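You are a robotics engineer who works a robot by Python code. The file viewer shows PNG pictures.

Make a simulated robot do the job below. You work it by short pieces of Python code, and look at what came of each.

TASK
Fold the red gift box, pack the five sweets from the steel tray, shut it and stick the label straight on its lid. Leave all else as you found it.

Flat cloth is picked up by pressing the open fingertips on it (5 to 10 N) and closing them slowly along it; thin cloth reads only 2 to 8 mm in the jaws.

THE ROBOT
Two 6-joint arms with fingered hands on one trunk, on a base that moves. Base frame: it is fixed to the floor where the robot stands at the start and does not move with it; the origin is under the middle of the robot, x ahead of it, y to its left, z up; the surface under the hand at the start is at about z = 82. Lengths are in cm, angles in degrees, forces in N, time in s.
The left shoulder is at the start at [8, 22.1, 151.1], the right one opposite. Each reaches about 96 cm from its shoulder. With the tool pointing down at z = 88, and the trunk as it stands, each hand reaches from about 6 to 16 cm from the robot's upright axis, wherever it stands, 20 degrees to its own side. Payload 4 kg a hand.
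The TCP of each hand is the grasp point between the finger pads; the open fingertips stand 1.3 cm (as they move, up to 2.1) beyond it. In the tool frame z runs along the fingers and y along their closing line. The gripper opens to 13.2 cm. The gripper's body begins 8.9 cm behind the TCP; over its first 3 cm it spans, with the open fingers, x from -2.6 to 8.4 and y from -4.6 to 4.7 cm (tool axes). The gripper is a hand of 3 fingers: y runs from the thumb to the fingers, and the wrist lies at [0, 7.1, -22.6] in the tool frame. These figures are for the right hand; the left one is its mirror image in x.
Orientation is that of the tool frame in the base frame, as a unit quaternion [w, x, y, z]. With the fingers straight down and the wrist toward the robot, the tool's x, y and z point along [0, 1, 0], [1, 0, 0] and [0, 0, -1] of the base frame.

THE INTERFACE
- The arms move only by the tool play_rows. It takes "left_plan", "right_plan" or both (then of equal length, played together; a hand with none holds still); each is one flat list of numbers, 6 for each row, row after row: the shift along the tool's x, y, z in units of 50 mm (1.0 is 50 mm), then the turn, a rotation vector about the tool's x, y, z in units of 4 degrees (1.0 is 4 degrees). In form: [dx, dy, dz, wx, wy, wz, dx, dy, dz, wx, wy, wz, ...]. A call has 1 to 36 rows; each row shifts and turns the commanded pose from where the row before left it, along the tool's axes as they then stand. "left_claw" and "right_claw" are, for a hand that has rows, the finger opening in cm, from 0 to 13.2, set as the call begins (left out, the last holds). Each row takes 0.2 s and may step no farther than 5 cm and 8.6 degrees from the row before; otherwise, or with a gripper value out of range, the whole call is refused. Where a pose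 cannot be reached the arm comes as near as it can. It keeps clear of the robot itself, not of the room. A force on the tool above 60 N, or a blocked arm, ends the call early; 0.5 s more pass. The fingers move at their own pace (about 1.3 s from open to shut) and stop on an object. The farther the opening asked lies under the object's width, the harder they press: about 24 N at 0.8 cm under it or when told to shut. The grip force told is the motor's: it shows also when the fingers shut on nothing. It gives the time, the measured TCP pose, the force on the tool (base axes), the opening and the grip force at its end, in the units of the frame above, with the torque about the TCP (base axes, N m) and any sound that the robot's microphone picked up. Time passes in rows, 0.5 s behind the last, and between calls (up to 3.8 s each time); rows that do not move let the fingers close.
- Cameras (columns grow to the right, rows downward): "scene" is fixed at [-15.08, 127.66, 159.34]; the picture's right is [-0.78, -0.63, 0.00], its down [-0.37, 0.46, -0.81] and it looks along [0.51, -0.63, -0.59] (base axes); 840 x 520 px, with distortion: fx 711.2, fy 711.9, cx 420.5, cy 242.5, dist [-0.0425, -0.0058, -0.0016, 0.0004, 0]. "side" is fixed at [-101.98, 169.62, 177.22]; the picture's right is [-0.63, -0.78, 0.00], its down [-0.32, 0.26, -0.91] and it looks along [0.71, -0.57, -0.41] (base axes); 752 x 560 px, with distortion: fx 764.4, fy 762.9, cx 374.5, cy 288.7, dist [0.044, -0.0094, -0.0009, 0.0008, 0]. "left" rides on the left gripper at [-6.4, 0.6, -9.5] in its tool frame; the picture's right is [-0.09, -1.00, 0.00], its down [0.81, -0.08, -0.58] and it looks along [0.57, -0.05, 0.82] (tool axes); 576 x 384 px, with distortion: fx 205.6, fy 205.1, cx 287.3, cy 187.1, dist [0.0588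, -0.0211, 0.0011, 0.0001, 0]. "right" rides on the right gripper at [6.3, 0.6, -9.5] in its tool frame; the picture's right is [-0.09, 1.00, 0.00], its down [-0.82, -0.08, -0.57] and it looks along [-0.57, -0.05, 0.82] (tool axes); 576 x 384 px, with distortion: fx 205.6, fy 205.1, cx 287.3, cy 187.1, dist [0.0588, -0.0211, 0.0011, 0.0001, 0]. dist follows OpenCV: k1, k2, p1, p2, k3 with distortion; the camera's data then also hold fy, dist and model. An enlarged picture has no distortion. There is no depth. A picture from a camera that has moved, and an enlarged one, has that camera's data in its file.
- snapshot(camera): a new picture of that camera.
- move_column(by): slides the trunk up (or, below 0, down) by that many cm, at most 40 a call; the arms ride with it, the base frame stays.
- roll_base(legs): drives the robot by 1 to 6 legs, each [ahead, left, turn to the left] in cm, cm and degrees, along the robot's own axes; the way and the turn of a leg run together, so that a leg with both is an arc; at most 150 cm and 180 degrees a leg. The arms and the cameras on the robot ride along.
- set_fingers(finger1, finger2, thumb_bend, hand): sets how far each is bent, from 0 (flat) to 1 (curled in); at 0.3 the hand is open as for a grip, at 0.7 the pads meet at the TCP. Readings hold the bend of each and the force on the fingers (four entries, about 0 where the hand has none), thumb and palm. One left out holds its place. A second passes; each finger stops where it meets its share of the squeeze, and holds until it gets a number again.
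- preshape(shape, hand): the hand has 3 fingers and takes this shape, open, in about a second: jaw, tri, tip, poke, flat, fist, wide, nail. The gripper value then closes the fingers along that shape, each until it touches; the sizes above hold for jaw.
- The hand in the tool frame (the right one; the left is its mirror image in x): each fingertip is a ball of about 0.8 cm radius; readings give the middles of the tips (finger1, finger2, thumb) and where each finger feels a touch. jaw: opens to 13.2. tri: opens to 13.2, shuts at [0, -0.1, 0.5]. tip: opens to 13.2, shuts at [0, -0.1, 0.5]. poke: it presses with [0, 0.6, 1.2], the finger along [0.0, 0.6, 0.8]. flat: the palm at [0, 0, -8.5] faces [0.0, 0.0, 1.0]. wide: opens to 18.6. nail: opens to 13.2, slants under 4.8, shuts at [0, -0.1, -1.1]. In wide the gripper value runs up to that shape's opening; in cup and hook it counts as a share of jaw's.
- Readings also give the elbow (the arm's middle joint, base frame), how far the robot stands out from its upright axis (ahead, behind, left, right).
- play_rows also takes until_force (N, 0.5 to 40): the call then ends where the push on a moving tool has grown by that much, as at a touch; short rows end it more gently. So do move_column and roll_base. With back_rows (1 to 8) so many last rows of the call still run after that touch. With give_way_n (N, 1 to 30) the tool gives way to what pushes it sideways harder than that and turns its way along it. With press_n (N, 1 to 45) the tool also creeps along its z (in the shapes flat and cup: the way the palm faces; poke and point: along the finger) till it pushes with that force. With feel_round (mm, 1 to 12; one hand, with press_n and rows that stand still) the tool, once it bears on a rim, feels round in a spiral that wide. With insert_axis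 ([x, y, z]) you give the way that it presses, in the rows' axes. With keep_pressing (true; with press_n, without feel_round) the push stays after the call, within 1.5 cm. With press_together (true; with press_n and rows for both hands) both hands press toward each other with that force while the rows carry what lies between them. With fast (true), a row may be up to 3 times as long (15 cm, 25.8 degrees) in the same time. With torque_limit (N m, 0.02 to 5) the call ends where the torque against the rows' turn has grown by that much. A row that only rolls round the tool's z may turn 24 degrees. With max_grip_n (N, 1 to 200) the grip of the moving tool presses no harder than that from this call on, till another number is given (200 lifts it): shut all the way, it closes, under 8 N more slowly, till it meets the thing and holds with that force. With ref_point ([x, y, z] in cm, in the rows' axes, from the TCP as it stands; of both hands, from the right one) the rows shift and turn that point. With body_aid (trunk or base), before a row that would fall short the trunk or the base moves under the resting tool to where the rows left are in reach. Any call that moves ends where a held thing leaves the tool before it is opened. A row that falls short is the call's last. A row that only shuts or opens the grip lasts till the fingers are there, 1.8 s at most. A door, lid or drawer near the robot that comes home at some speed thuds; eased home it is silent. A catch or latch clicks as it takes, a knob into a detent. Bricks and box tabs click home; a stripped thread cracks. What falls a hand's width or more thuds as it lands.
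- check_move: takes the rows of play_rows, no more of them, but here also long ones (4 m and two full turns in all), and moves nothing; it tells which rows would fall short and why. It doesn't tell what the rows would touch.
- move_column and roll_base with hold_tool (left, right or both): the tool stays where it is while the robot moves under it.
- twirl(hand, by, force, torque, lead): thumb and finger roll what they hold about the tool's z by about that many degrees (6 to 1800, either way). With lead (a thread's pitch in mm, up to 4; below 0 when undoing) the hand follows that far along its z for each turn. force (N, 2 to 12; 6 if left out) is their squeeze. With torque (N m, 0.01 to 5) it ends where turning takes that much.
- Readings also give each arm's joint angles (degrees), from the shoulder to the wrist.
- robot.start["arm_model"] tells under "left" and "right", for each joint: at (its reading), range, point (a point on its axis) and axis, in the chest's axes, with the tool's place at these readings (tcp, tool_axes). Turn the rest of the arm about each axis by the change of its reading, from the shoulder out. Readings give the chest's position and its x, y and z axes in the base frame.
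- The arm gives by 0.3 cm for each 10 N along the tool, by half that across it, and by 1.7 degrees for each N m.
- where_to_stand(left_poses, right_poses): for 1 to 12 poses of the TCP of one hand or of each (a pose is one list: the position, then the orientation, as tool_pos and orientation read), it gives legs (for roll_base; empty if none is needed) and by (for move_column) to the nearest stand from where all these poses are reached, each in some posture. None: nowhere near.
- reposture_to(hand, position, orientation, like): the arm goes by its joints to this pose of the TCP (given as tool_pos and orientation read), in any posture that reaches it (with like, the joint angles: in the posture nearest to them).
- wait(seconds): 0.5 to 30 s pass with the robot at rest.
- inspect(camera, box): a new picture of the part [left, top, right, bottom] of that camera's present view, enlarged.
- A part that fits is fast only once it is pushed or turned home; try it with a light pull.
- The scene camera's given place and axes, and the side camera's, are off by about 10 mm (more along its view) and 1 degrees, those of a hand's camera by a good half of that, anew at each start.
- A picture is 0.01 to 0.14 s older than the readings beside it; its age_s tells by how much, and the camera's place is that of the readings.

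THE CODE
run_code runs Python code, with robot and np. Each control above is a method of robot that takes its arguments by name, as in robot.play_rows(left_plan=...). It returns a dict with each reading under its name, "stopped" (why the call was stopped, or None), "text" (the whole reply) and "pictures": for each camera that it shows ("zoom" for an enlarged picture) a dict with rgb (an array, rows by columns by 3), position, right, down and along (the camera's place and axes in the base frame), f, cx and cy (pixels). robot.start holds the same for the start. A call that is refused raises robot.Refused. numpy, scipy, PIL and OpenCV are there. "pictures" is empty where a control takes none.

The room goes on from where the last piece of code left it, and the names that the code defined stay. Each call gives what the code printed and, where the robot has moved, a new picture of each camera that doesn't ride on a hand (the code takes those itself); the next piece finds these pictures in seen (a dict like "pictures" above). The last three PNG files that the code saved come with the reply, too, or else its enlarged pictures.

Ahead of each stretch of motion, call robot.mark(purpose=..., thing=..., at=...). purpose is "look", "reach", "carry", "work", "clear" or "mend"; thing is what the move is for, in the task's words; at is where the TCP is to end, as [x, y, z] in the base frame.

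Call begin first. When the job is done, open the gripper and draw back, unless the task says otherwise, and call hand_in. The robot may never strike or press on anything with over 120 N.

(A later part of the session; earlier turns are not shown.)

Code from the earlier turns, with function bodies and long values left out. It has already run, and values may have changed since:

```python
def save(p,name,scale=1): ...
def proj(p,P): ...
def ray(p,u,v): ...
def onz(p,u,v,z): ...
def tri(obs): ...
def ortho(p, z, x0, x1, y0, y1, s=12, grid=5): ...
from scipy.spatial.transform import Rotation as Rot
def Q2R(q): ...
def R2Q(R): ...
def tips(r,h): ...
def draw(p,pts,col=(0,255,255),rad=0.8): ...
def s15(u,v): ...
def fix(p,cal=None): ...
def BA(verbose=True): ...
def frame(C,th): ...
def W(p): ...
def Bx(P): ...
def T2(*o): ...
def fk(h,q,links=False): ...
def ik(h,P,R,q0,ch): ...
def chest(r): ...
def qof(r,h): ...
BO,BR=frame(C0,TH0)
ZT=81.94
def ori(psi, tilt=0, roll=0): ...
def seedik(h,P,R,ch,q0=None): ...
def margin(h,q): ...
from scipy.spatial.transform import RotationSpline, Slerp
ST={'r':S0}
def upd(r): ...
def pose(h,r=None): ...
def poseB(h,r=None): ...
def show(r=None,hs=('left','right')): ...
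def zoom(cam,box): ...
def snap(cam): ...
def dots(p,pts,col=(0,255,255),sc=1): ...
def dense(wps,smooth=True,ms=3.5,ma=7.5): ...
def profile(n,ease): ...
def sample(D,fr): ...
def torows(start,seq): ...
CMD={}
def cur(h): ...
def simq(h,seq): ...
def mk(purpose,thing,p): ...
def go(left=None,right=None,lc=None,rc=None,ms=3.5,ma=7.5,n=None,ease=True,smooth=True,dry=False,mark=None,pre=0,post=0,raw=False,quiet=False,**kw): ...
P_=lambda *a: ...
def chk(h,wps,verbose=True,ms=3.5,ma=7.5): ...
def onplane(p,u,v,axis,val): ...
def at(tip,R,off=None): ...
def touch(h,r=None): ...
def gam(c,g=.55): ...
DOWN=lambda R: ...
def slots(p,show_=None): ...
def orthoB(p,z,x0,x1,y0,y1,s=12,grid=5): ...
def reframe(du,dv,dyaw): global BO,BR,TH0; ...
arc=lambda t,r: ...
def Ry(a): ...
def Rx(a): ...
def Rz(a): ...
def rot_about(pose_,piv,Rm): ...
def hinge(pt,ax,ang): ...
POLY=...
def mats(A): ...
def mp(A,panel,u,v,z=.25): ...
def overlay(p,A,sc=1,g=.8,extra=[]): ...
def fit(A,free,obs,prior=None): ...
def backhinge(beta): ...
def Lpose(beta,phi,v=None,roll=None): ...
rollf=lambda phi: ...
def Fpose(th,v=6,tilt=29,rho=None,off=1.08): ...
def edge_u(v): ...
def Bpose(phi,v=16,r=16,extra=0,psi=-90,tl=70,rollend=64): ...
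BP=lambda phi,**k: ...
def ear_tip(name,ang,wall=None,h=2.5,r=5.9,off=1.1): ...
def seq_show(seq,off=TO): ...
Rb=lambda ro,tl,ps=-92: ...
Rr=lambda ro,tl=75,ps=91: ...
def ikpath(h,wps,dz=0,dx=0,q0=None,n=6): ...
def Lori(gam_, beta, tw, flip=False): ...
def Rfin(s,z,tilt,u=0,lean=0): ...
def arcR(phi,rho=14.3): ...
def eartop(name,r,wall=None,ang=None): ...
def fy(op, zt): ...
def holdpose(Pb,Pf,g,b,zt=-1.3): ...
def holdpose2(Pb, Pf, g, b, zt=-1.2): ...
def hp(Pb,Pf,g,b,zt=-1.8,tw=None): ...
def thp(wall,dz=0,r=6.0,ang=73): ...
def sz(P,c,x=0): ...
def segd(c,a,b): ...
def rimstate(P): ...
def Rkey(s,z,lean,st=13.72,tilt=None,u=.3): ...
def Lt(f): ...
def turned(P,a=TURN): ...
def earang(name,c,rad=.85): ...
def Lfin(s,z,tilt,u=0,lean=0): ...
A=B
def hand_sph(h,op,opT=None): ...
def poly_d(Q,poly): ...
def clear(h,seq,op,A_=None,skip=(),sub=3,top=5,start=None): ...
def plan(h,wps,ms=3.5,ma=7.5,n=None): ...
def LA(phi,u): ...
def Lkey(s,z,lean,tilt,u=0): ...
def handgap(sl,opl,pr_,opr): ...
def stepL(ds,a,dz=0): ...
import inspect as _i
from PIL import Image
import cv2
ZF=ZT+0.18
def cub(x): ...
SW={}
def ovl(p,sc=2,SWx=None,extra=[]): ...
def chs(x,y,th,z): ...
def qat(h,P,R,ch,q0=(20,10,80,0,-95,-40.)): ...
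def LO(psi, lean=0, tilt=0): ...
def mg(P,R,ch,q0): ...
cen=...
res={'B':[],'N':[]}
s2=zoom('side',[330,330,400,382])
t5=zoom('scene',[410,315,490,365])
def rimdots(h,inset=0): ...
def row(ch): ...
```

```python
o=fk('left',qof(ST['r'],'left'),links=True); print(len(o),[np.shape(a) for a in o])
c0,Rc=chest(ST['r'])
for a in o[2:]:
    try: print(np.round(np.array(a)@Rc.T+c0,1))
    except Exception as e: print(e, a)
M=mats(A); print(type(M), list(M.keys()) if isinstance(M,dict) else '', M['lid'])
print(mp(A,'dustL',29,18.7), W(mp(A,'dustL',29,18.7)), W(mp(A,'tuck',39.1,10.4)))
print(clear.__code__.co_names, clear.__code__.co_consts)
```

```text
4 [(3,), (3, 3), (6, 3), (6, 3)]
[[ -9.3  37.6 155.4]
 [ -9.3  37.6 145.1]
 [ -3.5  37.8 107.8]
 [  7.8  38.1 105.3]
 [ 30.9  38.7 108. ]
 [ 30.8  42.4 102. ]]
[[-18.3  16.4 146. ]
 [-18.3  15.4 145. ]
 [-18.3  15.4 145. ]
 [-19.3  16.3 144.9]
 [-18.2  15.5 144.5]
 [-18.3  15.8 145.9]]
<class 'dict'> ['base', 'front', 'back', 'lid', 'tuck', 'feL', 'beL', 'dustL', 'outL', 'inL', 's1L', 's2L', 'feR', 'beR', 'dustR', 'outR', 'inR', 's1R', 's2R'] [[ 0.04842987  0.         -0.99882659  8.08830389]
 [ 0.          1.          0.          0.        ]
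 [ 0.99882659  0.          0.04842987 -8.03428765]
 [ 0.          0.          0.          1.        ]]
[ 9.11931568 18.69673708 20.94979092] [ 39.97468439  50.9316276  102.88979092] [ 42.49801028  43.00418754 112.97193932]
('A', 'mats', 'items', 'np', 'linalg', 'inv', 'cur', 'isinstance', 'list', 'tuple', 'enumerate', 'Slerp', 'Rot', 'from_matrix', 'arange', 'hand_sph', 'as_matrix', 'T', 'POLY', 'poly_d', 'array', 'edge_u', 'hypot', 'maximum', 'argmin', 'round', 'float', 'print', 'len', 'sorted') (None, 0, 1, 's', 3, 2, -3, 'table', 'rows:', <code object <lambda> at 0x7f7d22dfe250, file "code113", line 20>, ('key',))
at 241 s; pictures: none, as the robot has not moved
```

```python
def wb(P,R): return (Bx(np.array(P,float)), BR.T@R)
def armpts(h,q,ch):
    L=np.array(fk(h,q,links=True)[2])@ch[1].T+ch[0]
    pts=[L[3]+(L[4]-L[3])*t for t in np.linspace(0,1,8)]+[L[2],L[5]]
    return np.array([Bx(p) for p in pts]), np.array([5.2,4.8,4,3.8,3.8,4.5,4.8,5.8,7.5,4.5])
def pan_d(Q,A_,skip=()):
    M=mats(A_); D={}
    for k,m in M.items():
        if k in skip or k[0]=='s': continue
        Ql=(np.linalg.inv(m)@np.c_[Q,np.ones(len(Q))].T).T[:,:3]
        poly=np.array(POLY[k],float); a=poly; b=np.roll(poly,-1,0); e=b-a
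        t=np.clip(((Ql[:,None,:2]-a)*e).sum(2)/(e*e).sum(1),0,1)
        dd=np.linalg.norm(Ql[:,None,:2]-(a+t[...,None]*e),axis=2).min(1)
        ins=np.array([cv2.pointPolygonTest(poly.astype(np.float32),(float(x),float(y)),False)>0 for x,y in Ql[:,:2]])
        dd[ins]=0; D[k]=np.hypot(dd,np.maximum(np.abs(Ql[:,2]-0.125)-0.125,0))
    return D
def clr(h,seq,op,A_=None,ch=None,q0=None,skip=(),top=4,sub=2,start=None,ret=False,sweets=()):
    A_=A_ or A; ch=ch or chest(ST['r']); q=np.array(q0 if q0 is not None else qof(ST['r'],h),float)
    nm,S,rad=hand_sph(h,op); best={}; qs=[]; emax=0
    full=[]
    prev=start
    for p,R in seq:
        if prev is not None:
            sl_=Slerp([0,1],Rot.from_matrix([prev[1],R]))
            for t in np.arange(1,sub)/sub: full.append((prev[0]*(1-t)+np.array(p)*t,sl_(t).as_matrix()))
        full.append((np.array(p,float),R)); prev=(np.array(p,float),R)
    for i,(p,R) in enumerate(full):
        q,e=ik(h,W(p),BR@R,q,ch)[:2]; qs.append(q); emax=max(emax,float(np.max(np.abs(e))))
        ap,ar=armpts(h,q,ch); Q=np.vstack([p+S@R.T,ap]); rr=np.r_[rad,ar]; nn=list(nm)+['fore']*8+['elbow','j6']
        D=pan_d(Q,A_,skip)
        Qw=np.array([W(a) for a in Q])
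        D['table']=np.where(Q[:,0]>edge_u(0)-3,Q[:,2],99)
        for k in sweets:
            x=SW[k]; l=(Qw-np.array([x[0],x[1],ZF+x[5]/2]))@Rz(x[2]); D[k]=np.linalg.norm(np.maximum(np.abs(l)-np.array(x[3:6])/2,0),axis=1)
        for k,d in D.items():
            d=d-rr; j=int(np.argmin(d))
            if k not in best or d[j]<best[k][0]: best[k]=(round(float(d[j]),1),nn[j],round(i/sub,1))
    qs=np.array(qs); m=min(min(margin(h,a),a[1]+23) for a in qs)
    b=sorted(best.items(),key=lambda a:a[1][0])[:top]
    if ret: return m,emax,b,qs
    print(h,len(seq),'marg',round(float(m)),'err',round(emax,2),'q',qs.min(0).round().astype(int).tolist(),qs.max(0).round().astype(int).tolist(),b)
qa=(20,10,80,-30,-95,-90)
for b in [(-7,24,0,151),(-5,25,0,152),(-4,27,0,153)]:
    ch=chs(*b); print(b)
    for k,op in (('torrone',4),('goia',7),('choc',13),('cocada',10),('pacoca',12)):
        x=SW[k]; P=[x[0]-(3.9 if k=='torrone' else 0),x[1],ZT+1.6]
        print(k,end=' '); clr('left',[wb(P,LO(x[2]-90,8))],op,ch=ch,q0=qa,top=3)
    for u,v,z,op in ((-2.5,-3.4,1.5,4),(1.2,3.4,1.5,7),(4,0.8,3,13),(4,.8,4,10),(-1.8,.8,3,12)):
        clr('left',[(P_(u,v,z),LO(-90,8))],op,ch=ch,q0=(0,10,80,-30,-95,-70),skip=('base',),top=4)
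```

```text
(-7, 24, 0, 151)
torrone left 1 marg 17 err 0.0 q [18, -6, 90, -39, -68, -95] [18, -6, 90, -39, -68, -95] [('table', (0.1, 'ftip', 0.0)), ('dustL', (3.3, 'wrist', 0.0)), ('lid', (8.9, 'wrist', 0.0))]
goia left 1 marg 14 err 0.33 q [38, 44, 16, -49, -43, -83] [38, 44, 16, -49, -43, -83] [('table', (0.1, 'ftip', 0.0)), ('dustL', (19.5, 'fore', 0.0)), ('tuck', (23.0, 'fore', 0.0))]
choc left 1 marg 30 err 0.01 q [29, 7, 75, -36, -60, -103] [29, 7, 75, -36, -60, -103] [('table', (0.1, 'ftip', 0.0)), ('dustL', (9.2, 'wrist', 0.0)), ('lid', (16.0, 'wrist', 0.0))]
cocada left 1 marg 43 err 0.01 q [14, 24, 51, -42, -72, -75] [14, 24, 51, -42, -72, -75] [('table', (0.1, 'ftip', 0.0)), ('dustL', (3.6, 'fore', 0.0)), ('lid', (8.2, 'fore', 0.0))]
pacoca left 1 marg 19 err 0.0 q [41, -4, 88, -28, -52, -122] [41, -4, 88, -28, -52, -122] [('table', (0.1, 'ftip', 0.0)), ('dustL', (15.9, 'wrist', 0.0)), ('outL', (21.2, 'fore', 0.0))]
left 1 marg 5 err 0.0 q [-40, 6, 76, -30, -110, -37] [-40, 6, 76, -30, -110, -37] [('table', (0.0, 'ftip', 0.0)), ('front', (1.5, 'cam', 0.0)), ('inR', (1.8, 'fprox', 0.0)), ('feR', (2.3, 'fprox', 0.0))]
left 1 marg 10 err 0.0 q [-30, 2, 81, -34, -105, -47] [-30, 2, 81, -34, -105, -47] [('table', (0.0, 'ftip', 0.0)), ('inL', (1.3, 'tprox', 0.0)), ('front', (1.5, 'cam', 0.0)), ('beL', (1.7, 'tprox', 0.0))]
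left 1 marg 9 err 0.0 q [-30, 8, 76, -34, -106, -48] [-30, 8, 76, -34, -106, -48] [('table', (1.5, 'ftip', 0.0)), ('back', (2.1, 'ftip', 0.0)), ('lid', (2.4, 'body', 0.0)), ('tuck', (2.6, 'wrist', 0.0))]
left 1 marg 7 err 0.0 q [-30, 7, 79, -35, -108, -49] [-30, 7, 79, -35, -108, -49] [('back', (2.2, 'ftip', 0.0)), ('lid', (2.4, 'body', 0.0)), ('table', (2.5, 'ftip', 0.0)), ('tuck', (2.6, 'wrist', 0.0))]
left 1 marg 4 err 0.0 q [-35, 1, 84, -32, -111, -43] [-35, 1, 84, -32, -111, -43] [('table', (1.5, 'ftip', 0.0)), ('inL', (2.8, 'tprox', 0.0)), ('front', (3.0, 'cam', 0.0)), ('feL', (3.2, 'tprox', 0.0))]
(-5, 25, 0, 152)
torrone left 1 marg 14 err 0.0 q [17, -9, 91, -39, -67, -93] [17, -9, 91, -39, -67, -93] [('table', (0.1, 'ftip', 0.0)), ('dustL', (3.3, 'wrist', 0.0)), ('lid', (8.9, 'wrist', 0.0))]
goia left 1 marg 27 err 0.01 q [38, 36, 29, -45, -47, -89] [38, 36, 29, -45, -47, -89] [('table', (0.1, 'ftip', 0.0)), ('dustL', (18.3, 'fore', 0.0)), ('tuck', (22.3, 'elbow', 0.0))]
choc left 1 marg 27 err 0.0 q [29, 4, 77, -37, -59, -103] [29, 4, 77, -37, -59, -103] [('table', (0.1, 'ftip', 0.0)), ('dustL', (9.2, 'wrist', 0.0)), ('lid', (16.0, 'wrist', 0.0))]
cocada left 1 marg 42 err 0.0 q [14, 20, 55, -42, -73, -75] [14, 20, 55, -42, -73, -75] [('table', (0.1, 'ftip', 0.0)), ('dustL', (3.6, 'fore', 0.0)), ('lid', (8.3, 'fore', 0.0))]
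pacoca left 1 marg 16 err 0.01 q [42, -7, 89, -28, -50, -122] [42, -7, 89, -28, -50, -122] [('table', (0.1, 'ftip', 0.0)), ('dustL', (15.9, 'wrist', 0.0)), ('outL', (21.3, 'fore', 0.0))]
left 1 marg 5 err 0.0 q [-43, 5, 75, -28, -110, -34] [-43, 5, 75, -28, -110, -34] [('table', (0.0, 'ftip', 0.0)), ('front', (1.5, 'cam', 0.0)), ('inR', (1.8, 'fprox', 0.0)), ('feR', (2.3, 'fprox', 0.0))]
left 1 marg 9 err 0.0 q [-32, 1, 81, -33, -106, -43] [-32, 1, 81, -33, -106, -43] [('table', (0.0, 'ftip', 0.0)), ('inL', (1.3, 'tprox', 0.0)), ('front', (1.5, 'cam', 0.0)), ('beL', (1.7, 'tprox', 0.0))]
left 1 marg 8 err 0.0 q [-32, 6, 77, -33, -107, -45] [-32, 6, 77, -33, -107, -45] [('table', (1.5, 'ftip', 0.0)), ('back', (2.1, 'ftip', 0.0)), ('lid', (2.4, 'body', 0.0)), ('tuck', (2.6, 'wrist', 0.0))]
left 1 marg 7 err 0.0 q [-32, 6, 79, -34, -108, -46] [-32, 6, 79, -34, -108, -46] [('back', (2.2, 'ftip', 0.0)), ('lid', (2.4, 'body', 0.0)), ('table', (2.5, 'ftip', 0.0)), ('tuck', (2.6, 'wrist', 0.0))]
left 1 marg 4 err 0.0 q [-38, 0, 84, -31, -111, -40] [-38, 0, 84, -31, -111, -40] [('table', (1.5, 'ftip', 0.0)), ('inL', (2.8, 'tprox', 0.0)), ('front', (3.0, 'cam', 0.0)), ('feL', (3.2, 'tprox', 0.0))]
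(-4, 27, 0, 153)
torrone left 1 marg 12 err 0.01 q [14, -11, 91, -40, -67, -89] [14, -11, 91, -40, -67, -89] [('table', (0.1, 'ftip', 0.0)), ('dustL', (3.3, 'wrist', 0.0)), ('lid', (8.9, 'wrist', 0.0))]
goia left 1 marg 34 err 0.0 q [37, 30, 36, -44, -49, -90] [37, 30, 36, -44, -49, -90] [('table', (0.1, 'ftip', 0.0)), ('dustL', (18.2, 'fore', 0.0)), ('tuck', (22.5, 'elbow', 0.0))]
choc left 1 marg 24 err 0.0 q [27, 1, 78, -38, -59, -100] [27, 1, 78, -38, -59, -100] [('table', (0.1, 'ftip', 0.0)), ('dustL', (9.2, 'wrist', 0.0)), ('lid', (16.0, 'wrist', 0.0))]
cocada left 1 marg 41 err 0.0 q [12, 18, 56, -42, -74, -73] [12, 18, 56, -42, -74, -73] [('table', (0.1, 'ftip', 0.0)), ('dustL', (3.9, 'fore', 0.0)), ('lid', (8.5, 'fore', 0.0))]
pacoca left 1 marg 13 err 0.01 q [40, -10, 90, -30, -49, -119] [40, -10, 90, -30, -49, -119] [('table', (0.1, 'ftip', 0.0)), ('dustL', (15.9, 'wrist', 0.0)), ('outL', (22.2, 'fore', 0.0))]
left 1 marg 5 err 0.0 q [-46, 7, 71, -26, -110, -30] [-46, 7, 71, -26, -110, -30] [('table', (0.0, 'ftip', 0.0)), ('front', (1.5, 'cam', 0.0)), ('inR', (1.8, 'fprox', 0.0)), ('feR', (2.3, 'fprox', 0.0))]
left 1 marg 9 err 0.0 q [-36, 2, 78, -31, -106, -39] [-36, 2, 78, -31, -106, -39] [('table', (0.0, 'ftip', 0.0)), ('inL', (1.3, 'tprox', 0.0)), ('front', (1.5, 'cam', 0.0)), ('beL', (1.7, 'tprox', 0.0))]
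left 1 marg 8 err 0.0 q [-35, 7, 74, -32, -107, -41] [-35, 7, 74, -32, -107, -41] [('table', (1.5, 'ftip', 0.0)), ('back', (2.1, 'ftip', 0.0)), ('lid', (2.4, 'body', 0.0)), ('tuck', (2.6, 'wrist', 0.0))]
left 1 marg 7 err 0.0 q [-35, 7, 76, -32, -108, -42] [-35, 7, 76, -32, -108, -42] [('back', (2.2, 'ftip', 0.0)), ('lid', (2.4, 'body', 0.0)), ('table', (2.5, 'ftip', 0.0)), ('tuck', (2.6, 'wrist', 0.0))]
left 1 marg 4 err 0.01 q [-42, 1, 81, -29, -111, -35] [-42, 1, 81, -29, -111, -35] [('table', (1.5, 'ftip', 0.0)), ('inL', (2.8, 'tprox', 0.0)), ('front', (3.0, 'cam', 0.0)), ('feL', (3.2, 'tprox', 0.0))]
at 241 s; pictures: none, as the robot has not moved
```

```python
A.update(u=0,v=0,yaw=0)
p0,R0=cur('left'); print(np.round(p0,2))
pT,RT=wb([24.8,52.7,ZT+12.5],LO(-93.7,8))
wl=[(p0+[0,0,5],R0),(p0+[0,0,8.3],R0),(p0+[-0.6,2.5,9.6],R0),(pT,RT)]
sL=plan('left',wl,ms=3.5,ma=7.5)
print([np.round(p,1).tolist() for p,R in sL])
clr('left',sL,4.2,start=(p0,R0),top=5)
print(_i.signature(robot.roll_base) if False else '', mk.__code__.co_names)
```

```text
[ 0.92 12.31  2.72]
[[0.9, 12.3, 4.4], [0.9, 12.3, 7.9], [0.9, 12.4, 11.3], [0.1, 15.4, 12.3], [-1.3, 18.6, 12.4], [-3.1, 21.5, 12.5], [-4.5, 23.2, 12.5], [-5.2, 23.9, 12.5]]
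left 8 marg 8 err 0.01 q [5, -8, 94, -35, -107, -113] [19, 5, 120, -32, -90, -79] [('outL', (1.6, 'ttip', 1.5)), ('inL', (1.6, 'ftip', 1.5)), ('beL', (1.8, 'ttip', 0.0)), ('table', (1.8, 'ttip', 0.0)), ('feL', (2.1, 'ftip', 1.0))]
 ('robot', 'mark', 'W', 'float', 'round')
at 241 s; pictures: none, as the robot has not moved
```

```python
hold=[(p0,R0)]*3
r=go(left=hold+sL,lc=4.2,raw=True,mark=('clear','gift box','left'))
pr=snap('right'); pz=zoom('right',[350,10,450,150]); save(pz,'rz.png',2)
p1=zoom('scene',[420,150,680,330]); Image.fromarray(np.asarray(overlay(p1,A,1.4))).save('o1.png')
```

```text
t 244.9 stopped None | chest z 145.01 | []
  left [-5.11 23.92 12.42] z [ 0.14 -0.04 -0.99] y [-0.29 -0.96  0.  ] F [-0.2  0.6  0.4] open 4.3 ff [0.1, 0.0, 0.1, 0.0, 0.0, 0.1] q [19, -8, 121, -35, -90, -113]
     tips [[-6.99, 21.52, 11.75], [-4.75, 20.74, 12.11], [-4.24, 26.76, 11.99]]
at 245 s; pictures: scene, side, rz.png, o1.png
```

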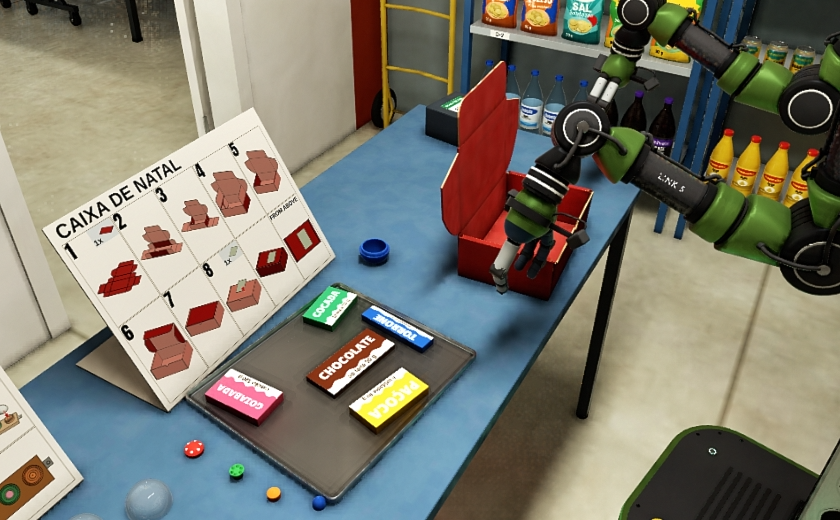

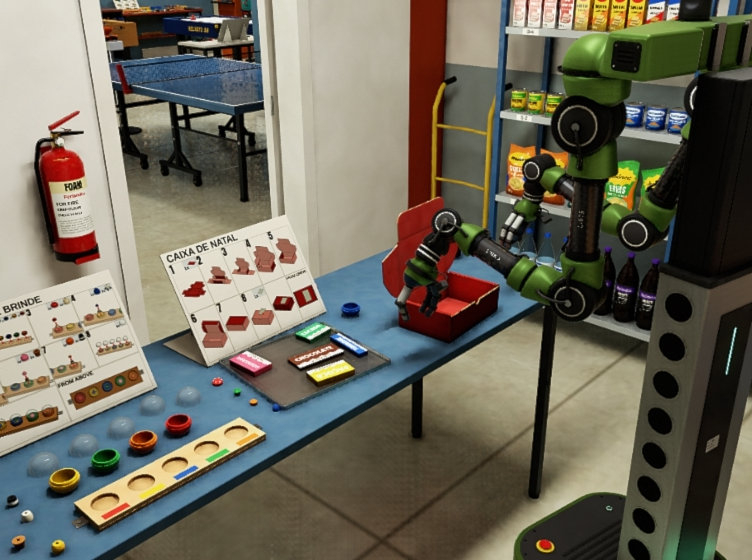

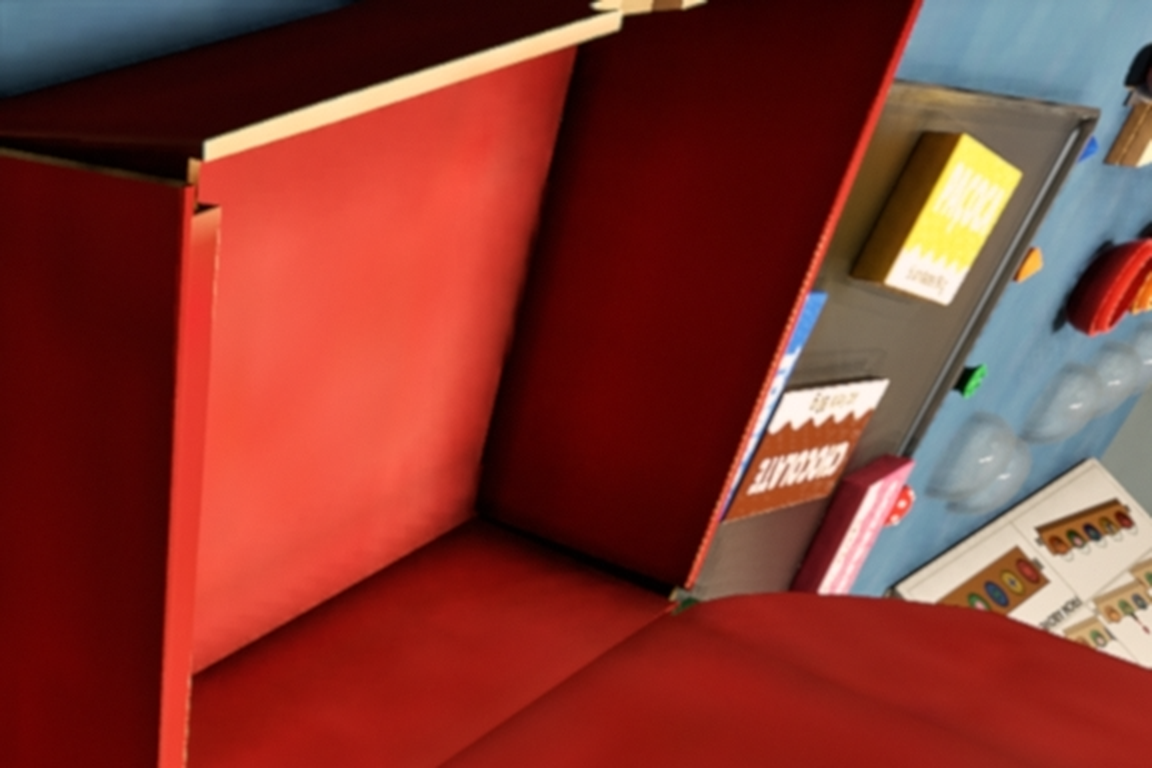

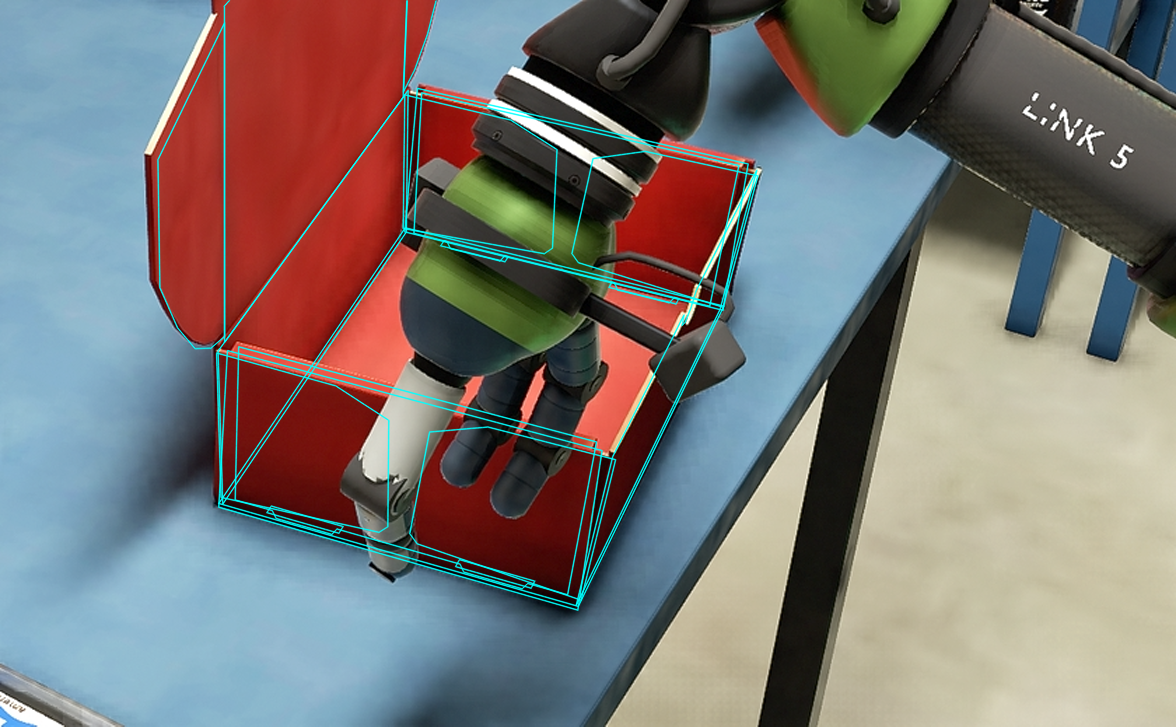

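```python
robot.mark(purpose='reach',thing='sweets on the steel tray',at=[35.8,63.8,101.4])
r=robot.move_column(by=7,hold_tool='right'); upd(r); show(r)
if not r['stopped']:
    r=robot.roll_base(legs=[[13.16,8.82,3.7]],hold_tool='right'); upd(r); CMD.clear(); show(r)
print(r['robot x, y, heading'], r['left_tool_pos'], r['right_tool_pos'])
pl=snap('left'); Image.fromarray(ovl(pl)).save('l.png')
```

```text
t 246.7 stopped None | chest z 151.97 | []
  left [-5.1  24.07 19.48] z [ 0.14 -0.04 -0.99] y [-0.29 -0.96 -0.  ] F [-0.4 -0.  -0.1] open 4.3 ff [0.0, 0.0, 0.1, 0.0, 0.0, 0.1] q [19, -8, 121, -35, -90, -113]
     tips [[-6.97, 21.66, 18.8], [-4.72, 20.89, 19.16], [-4.23, 26.92, 19.06]]
  right [ -4.51 -23.07  16.29] z [ 0.21  0.6  -0.78] y [0.   0.79 0.61] F [0.  0.2 0.2] open 0.0 ff [0.0, 0.0, 0.1, 0.1, 0.0, 0.1] q [-10, 12, 90, -2, -93, -90]
     tips [[-5.57, -22.5, 15.83], [-3.21, -23.08, 16.25], [-4.55, -23.18, 16.3]]
t 250.6 stopped None | chest z 151.97 | []
  left [ 8.06 32.13 19.62] z [ 0.14 -0.03 -0.99] y [-0.23 -0.97  0.  ] F [ 0.7 -0.2  0. ] open 4.3 ff [0.0, 0.1, 0.0, 0.0, 0.0, 0.0] q [19, -8, 121, -35, -90, -113]
     tips [[6.33, 29.61, 18.95], [8.62, 28.97, 19.3], [8.74, 35.02, 19.2]]
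  right [ -4.75 -22.96  16.33] z [ 0.21  0.6  -0.77] y [0.   0.79 0.61] F [-0.2  0.   0.1] open 0.0 ff [0.0, 0.0, 0.0, 0.1, 0.1, 0.0] q [7, -10, 116, 0, -96, -103]
     tips [[-5.81, -22.38, 15.87], [-3.45, -22.98, 16.29], [-4.79, -23.07, 16.34]]
[-5.56, 25.05, -0.1] [35.82, 63.75, 101.56] [36.16, 7.19, 98.27]
at 251 s; pictures: scene, side, l.png
```

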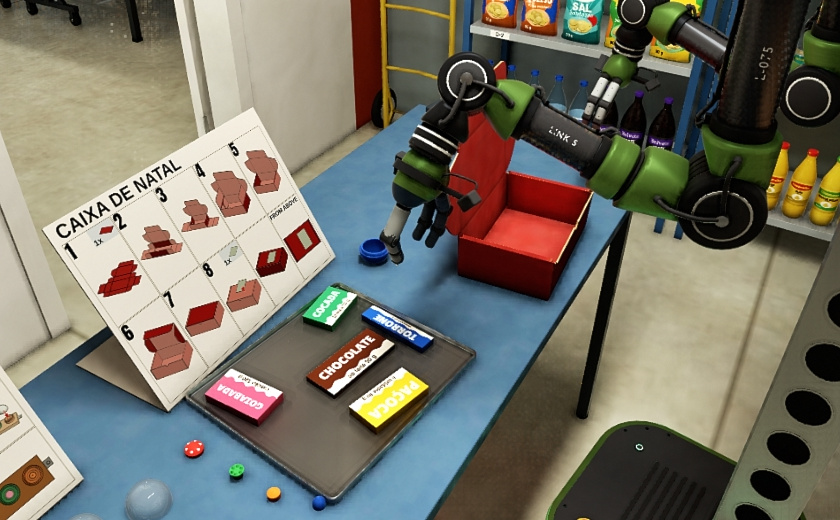

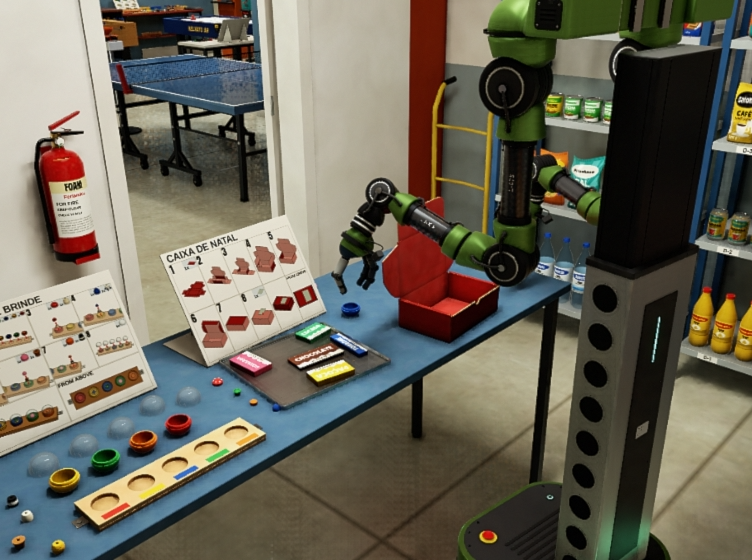

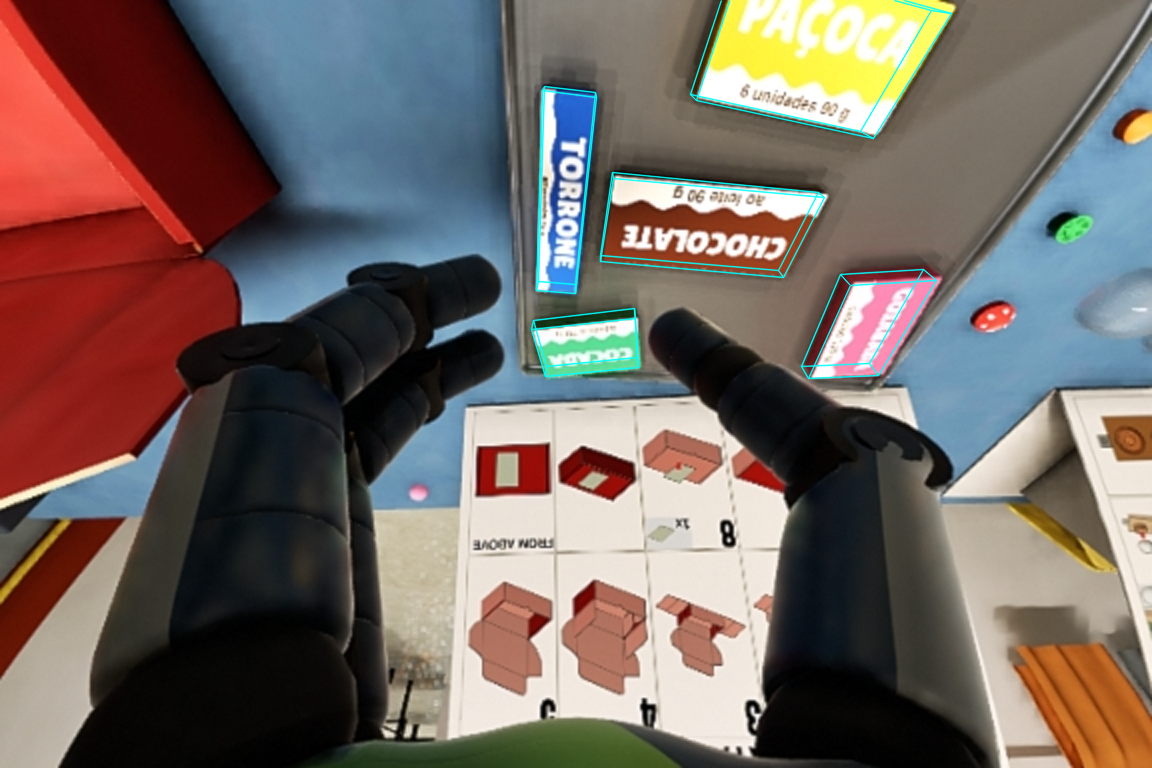

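```python
lz=zoom('left',[235,30,335,195])
print(lz['rgb'].shape)
ex=[[x,y,ZT+1.3] for x in (34,36,38,50,52) for y in (59.7,60.1)]
Image.fromarray(ovl(lz,3,extra=ex)).save('lz.png')
Image.fromarray(np.asarray(ortho(fix(pl),ZT+1.4,28,58,56,72,34,2))).save('o.png')
```

```text
(384, 576, 3)
at 251 s; pictures: lz.png, o.png
```

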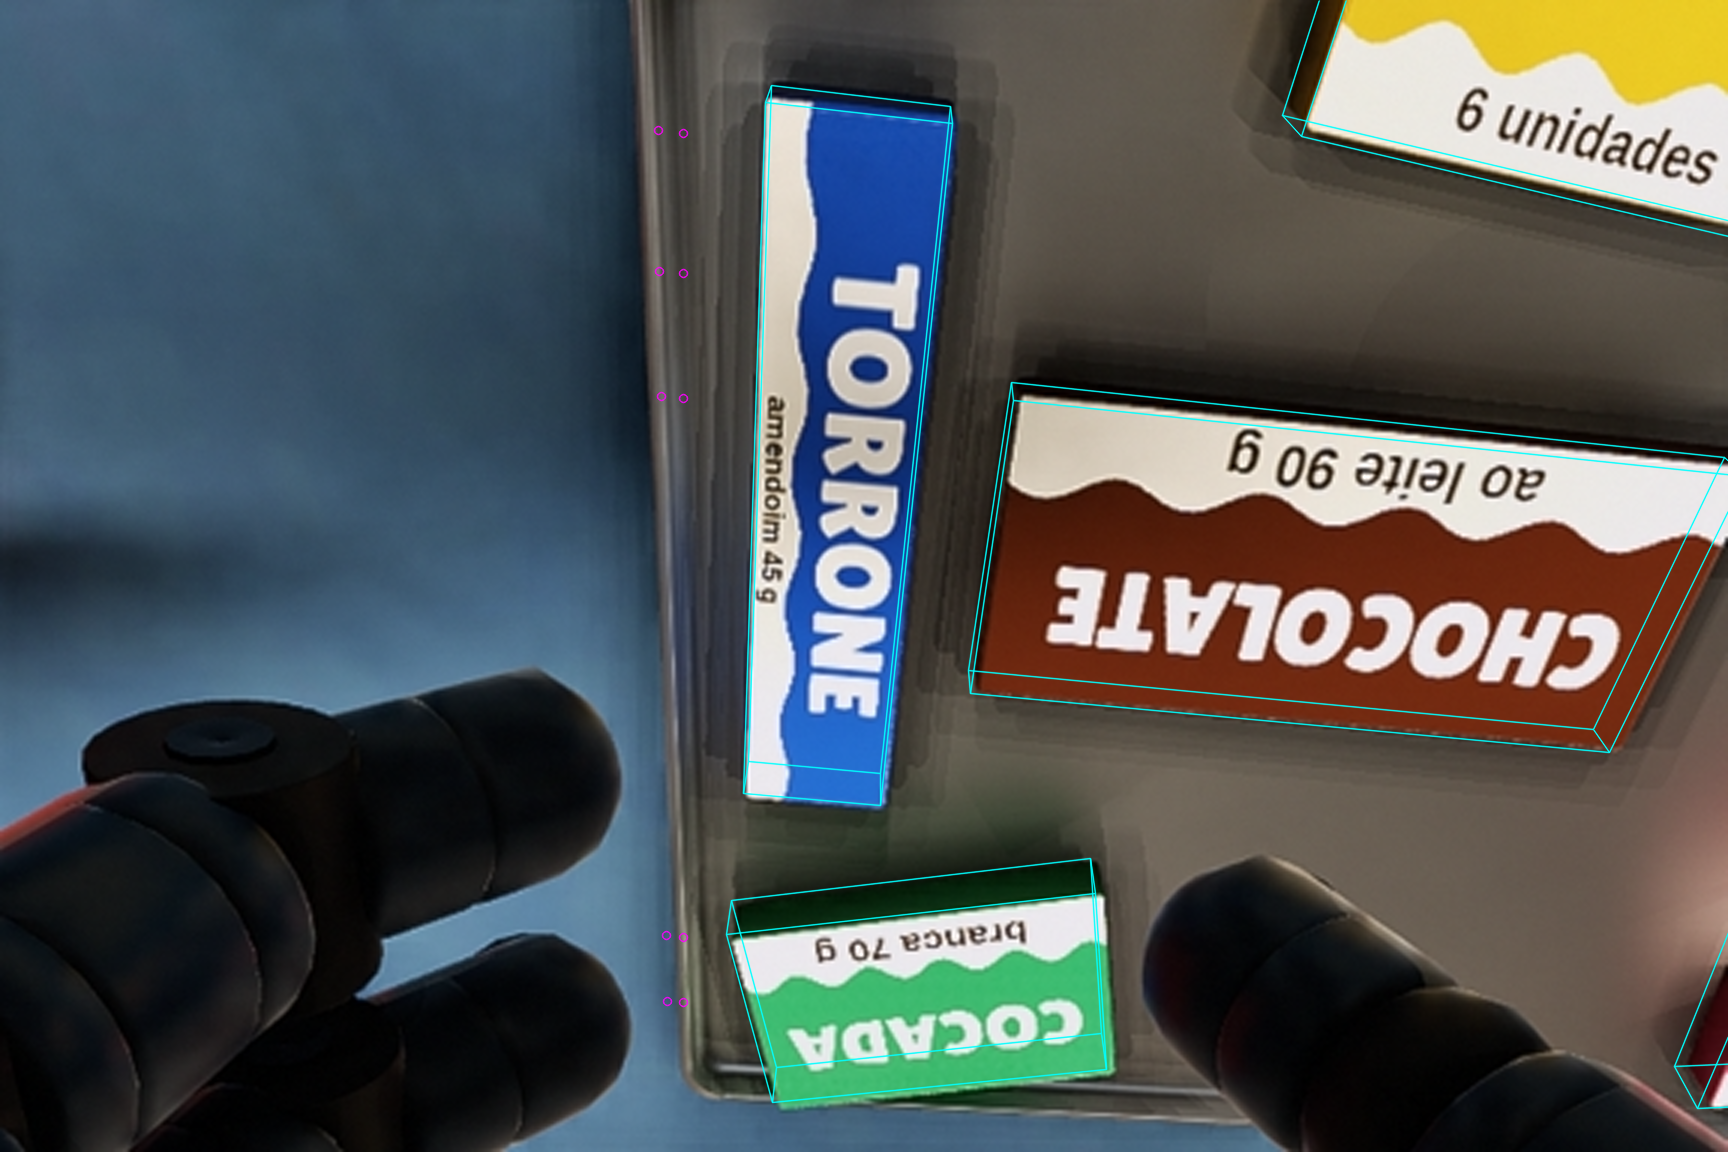

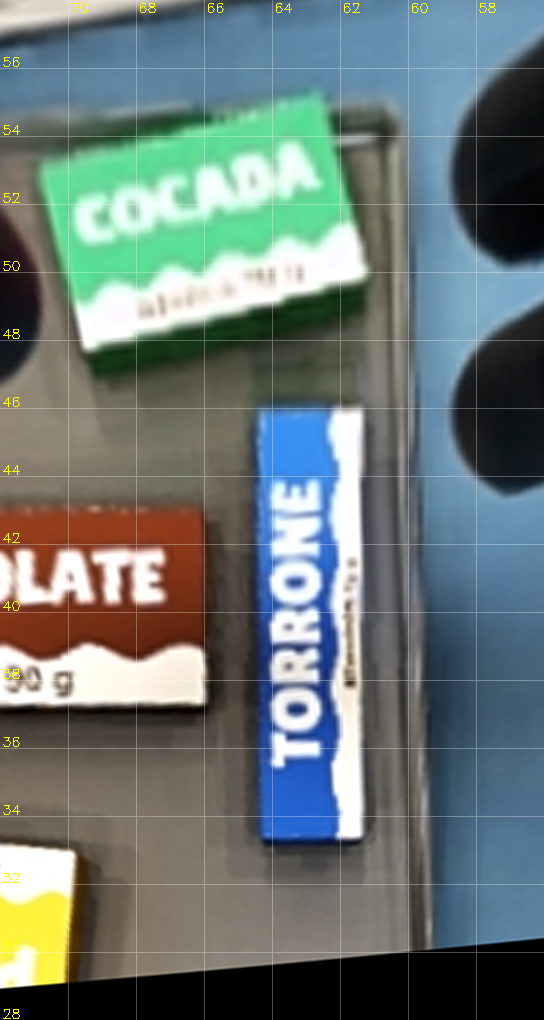

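```python
def tipw(x,y,z,R,half,side=1):  # world pose whose finger pair (side=1) or thumb (-1) has its ball centre at x,y,ZT+z
    return wb(np.array([x,y,ZT+z])-R@np.array([0,side*half,0.42]),R)
RT=LO(-90,6)
a=tipw(35.7,60.45,2.7,RT,2.98)
s=plan('left',[a],ms=3.8); clr('left',s,4.3,start=cur('left'),sweets=list(SW),top=6)
r=go(left=s,raw=True,mark=('reach','sweet: Torrone','left'))
print([np.round(W(t)-[0,0,ZT],2).tolist() for t in [Bx(x) for x in tips(r,'left')]] if False else np.round(np.array(tips(r,'left'))-[0,0,ZT],2))
pl=snap('left'); Image.fromarray(ovl(pl)).save('l.png')
```

```text
left 6 marg 14 err 0.01 q [18, -9, 93, -39, -89, -112] [19, -8, 119, -35, -70, -97] [('torrone', (0.6, 'ftip', 5.5)), ('choc', (1.5, 'ttip', 5.5)), ('table', (1.7, 'ftip', 5.5)), ('pacoca', (3.2, 'ttip', 5.5)), ('dustL', (3.8, 'wrist', 5.5)), ('lid', (9.0, 'wrist', 5.5))]
t 253.0 stopped None | chest z 151.97 | []
  left [ 7.71 32.05  3.06] z [ 0.1  -0.02 -0.99] y [-0.23 -0.97  0.  ] F [-0.2  0.8 -0.4] open 4.3 ff [0.0, 0.0, 0.1, 0.0, 0.1, 0.1] q [18, -9, 94, -39, -70, -97]
     tips [[5.96, 29.53, 2.43], [8.26, 28.9, 2.69], [8.38, 34.94, 2.64]]
[[34.39 60.74  2.43]
 [36.77 60.65  2.69]
 [35.48 66.56  2.64]]
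at 253 s; pictures: scene, side, l.png
```

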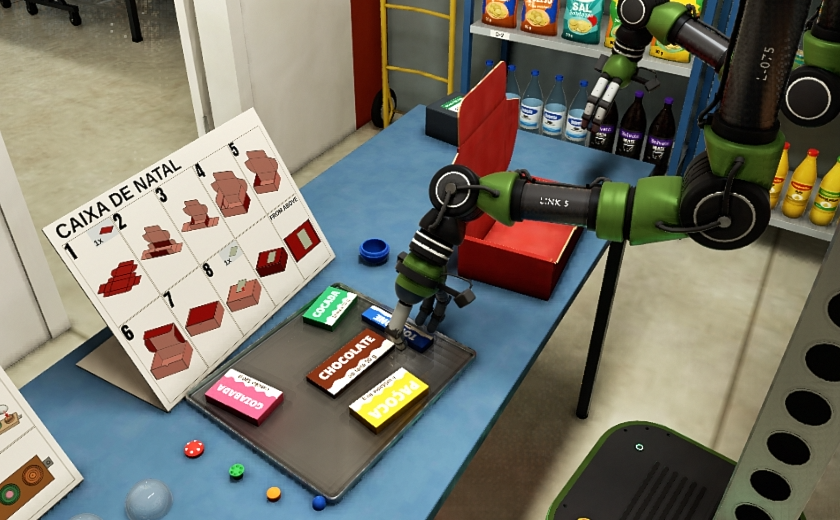

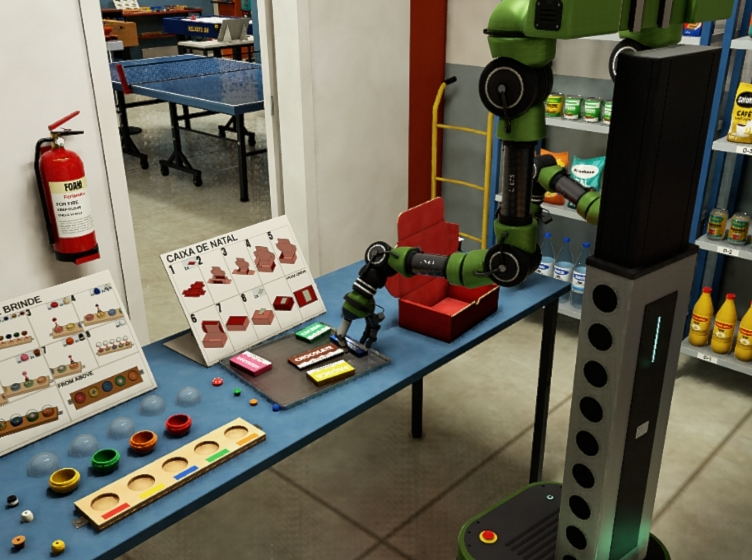

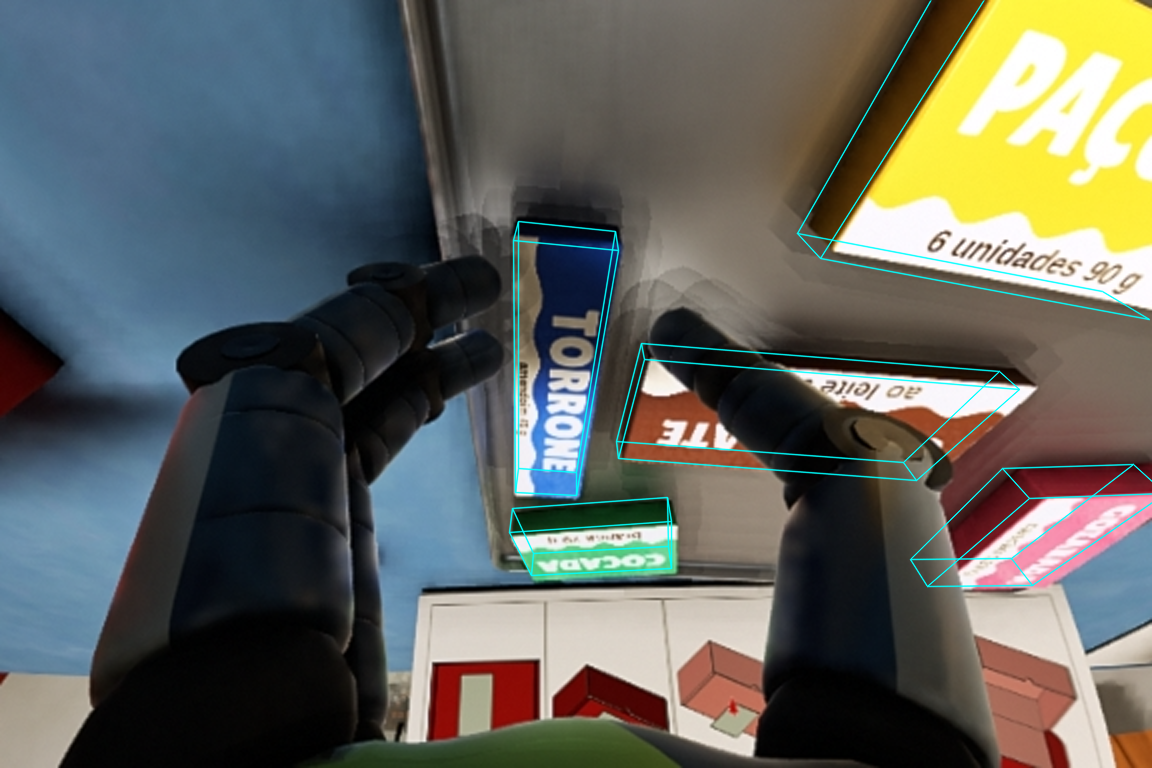

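```python
c,R=cur('left')
def dw(dx,dy,dz): return BR.T@np.array([dx,dy,dz],float)
s=[(c+dw(0,y,z),R) for y,z in ((0.08,-0.3),(0.18,-0.6),(0.25,-0.9),(0.25,-1.15),(0.25,-1.4),(0.25,-1.6))]
r=go(left=s,raw=True,until_force=3.5)
print(np.round(np.array(tips(r,'left'))-[0,0,ZT],2), r.get('left_touch'))
pl=snap('left'); Image.fromarray(ovl(pl)).save('l.png')
```

```text
t 254.7 stopped stopped in row 6 (left hand): the force on the tool changed by as much as was asked; the commanded pose now lies on the row's line, as far along as the tool got | chest z 151.96 | []
  left [ 7.88 32.3   2.09] z [ 0.1  -0.03 -0.99] y [-0.23 -0.97  0.  ] F [-0.7  0.2  3.5] open 4.3 ff [2.8, 0.1, 0.0, 0.1, 0.0, 0.1] q [19, -8, 91, -39, -68, -96]
     tips [[6.14, 29.79, 1.46], [8.44, 29.15, 1.73], [8.55, 35.2, 1.66]]
[[34.5  61.03  1.46]
 [36.88 60.94  1.73]
 [35.59 66.85  1.66]] [[-1.62, 2.88, 1.45], None, None]
at 255 s; pictures: scene, side, l.png
```

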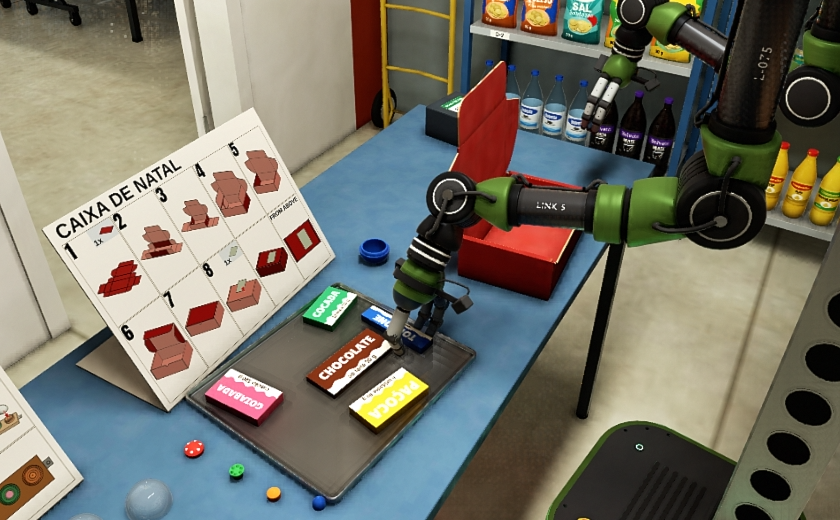

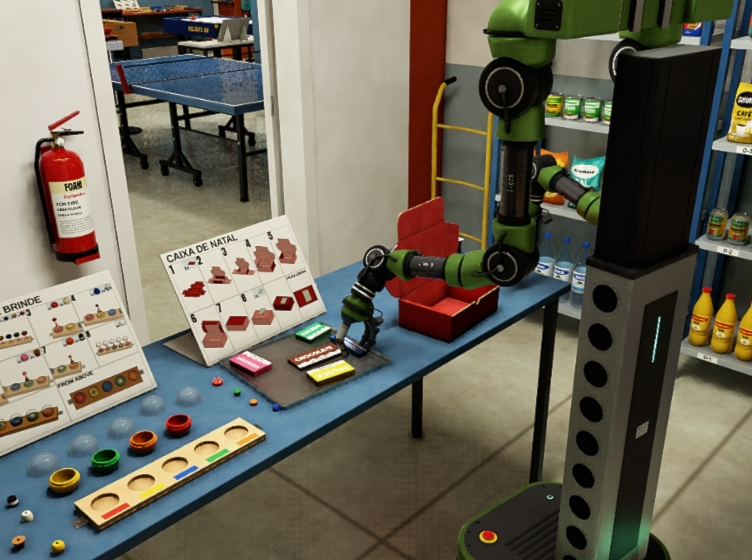

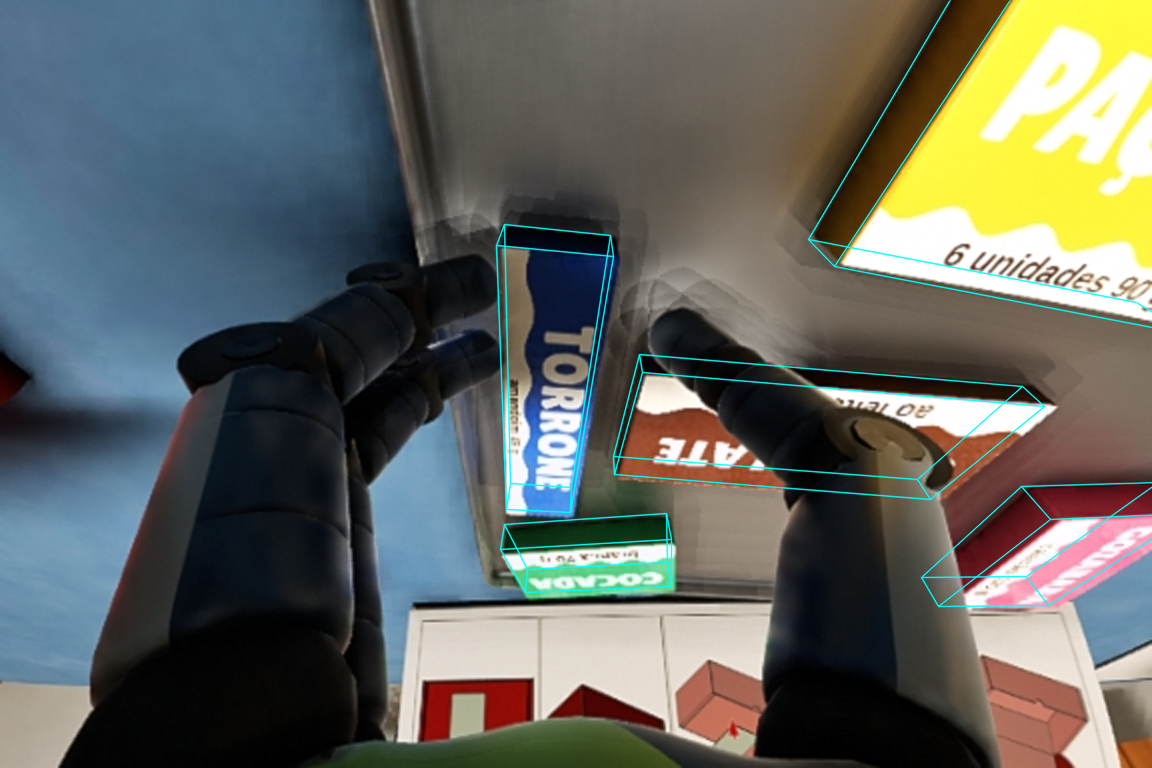

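```python
CMD.clear(); c,R=cur('left')
r=go(left=[(c+[0,0,0.03],R)]*3,lc=0,raw=True,max_grip_n=10)
print(np.round(np.array(tips(r,'left'))-[0,0,ZT],2), r.get('left_touch'), r['left_finger_force'])
pl=snap('left'); Image.fromarray(ovl(pl)).save('l.png')
```

```text
t 256.1 stopped None | chest z 151.96 | []
  left [ 7.76 32.33  2.  ] z [ 0.1  -0.02 -0.99] y [-0.23 -0.97  0.  ] F [-0.2 -0.7  1.7] open 2.71 ff [4.2, 4.7, 0.0, 0.0, 8.2, 0.0] q [19, -8, 91, -39, -68, -96]
     tips [[6.27, 30.66, 1.4], [8.49, 30.09, 1.65], [8.4, 34.59, 1.62]]
[[34.42 61.91  1.4 ]
 [36.72 61.87  1.65]
 [35.59 66.22  1.62]] [[-1.18, 1.42, 0.6], [1.12, 1.48, 0.48], [-0.06, -1.62, 0.42]] 10.4
at 256 s; pictures: scene, side, l.png
```

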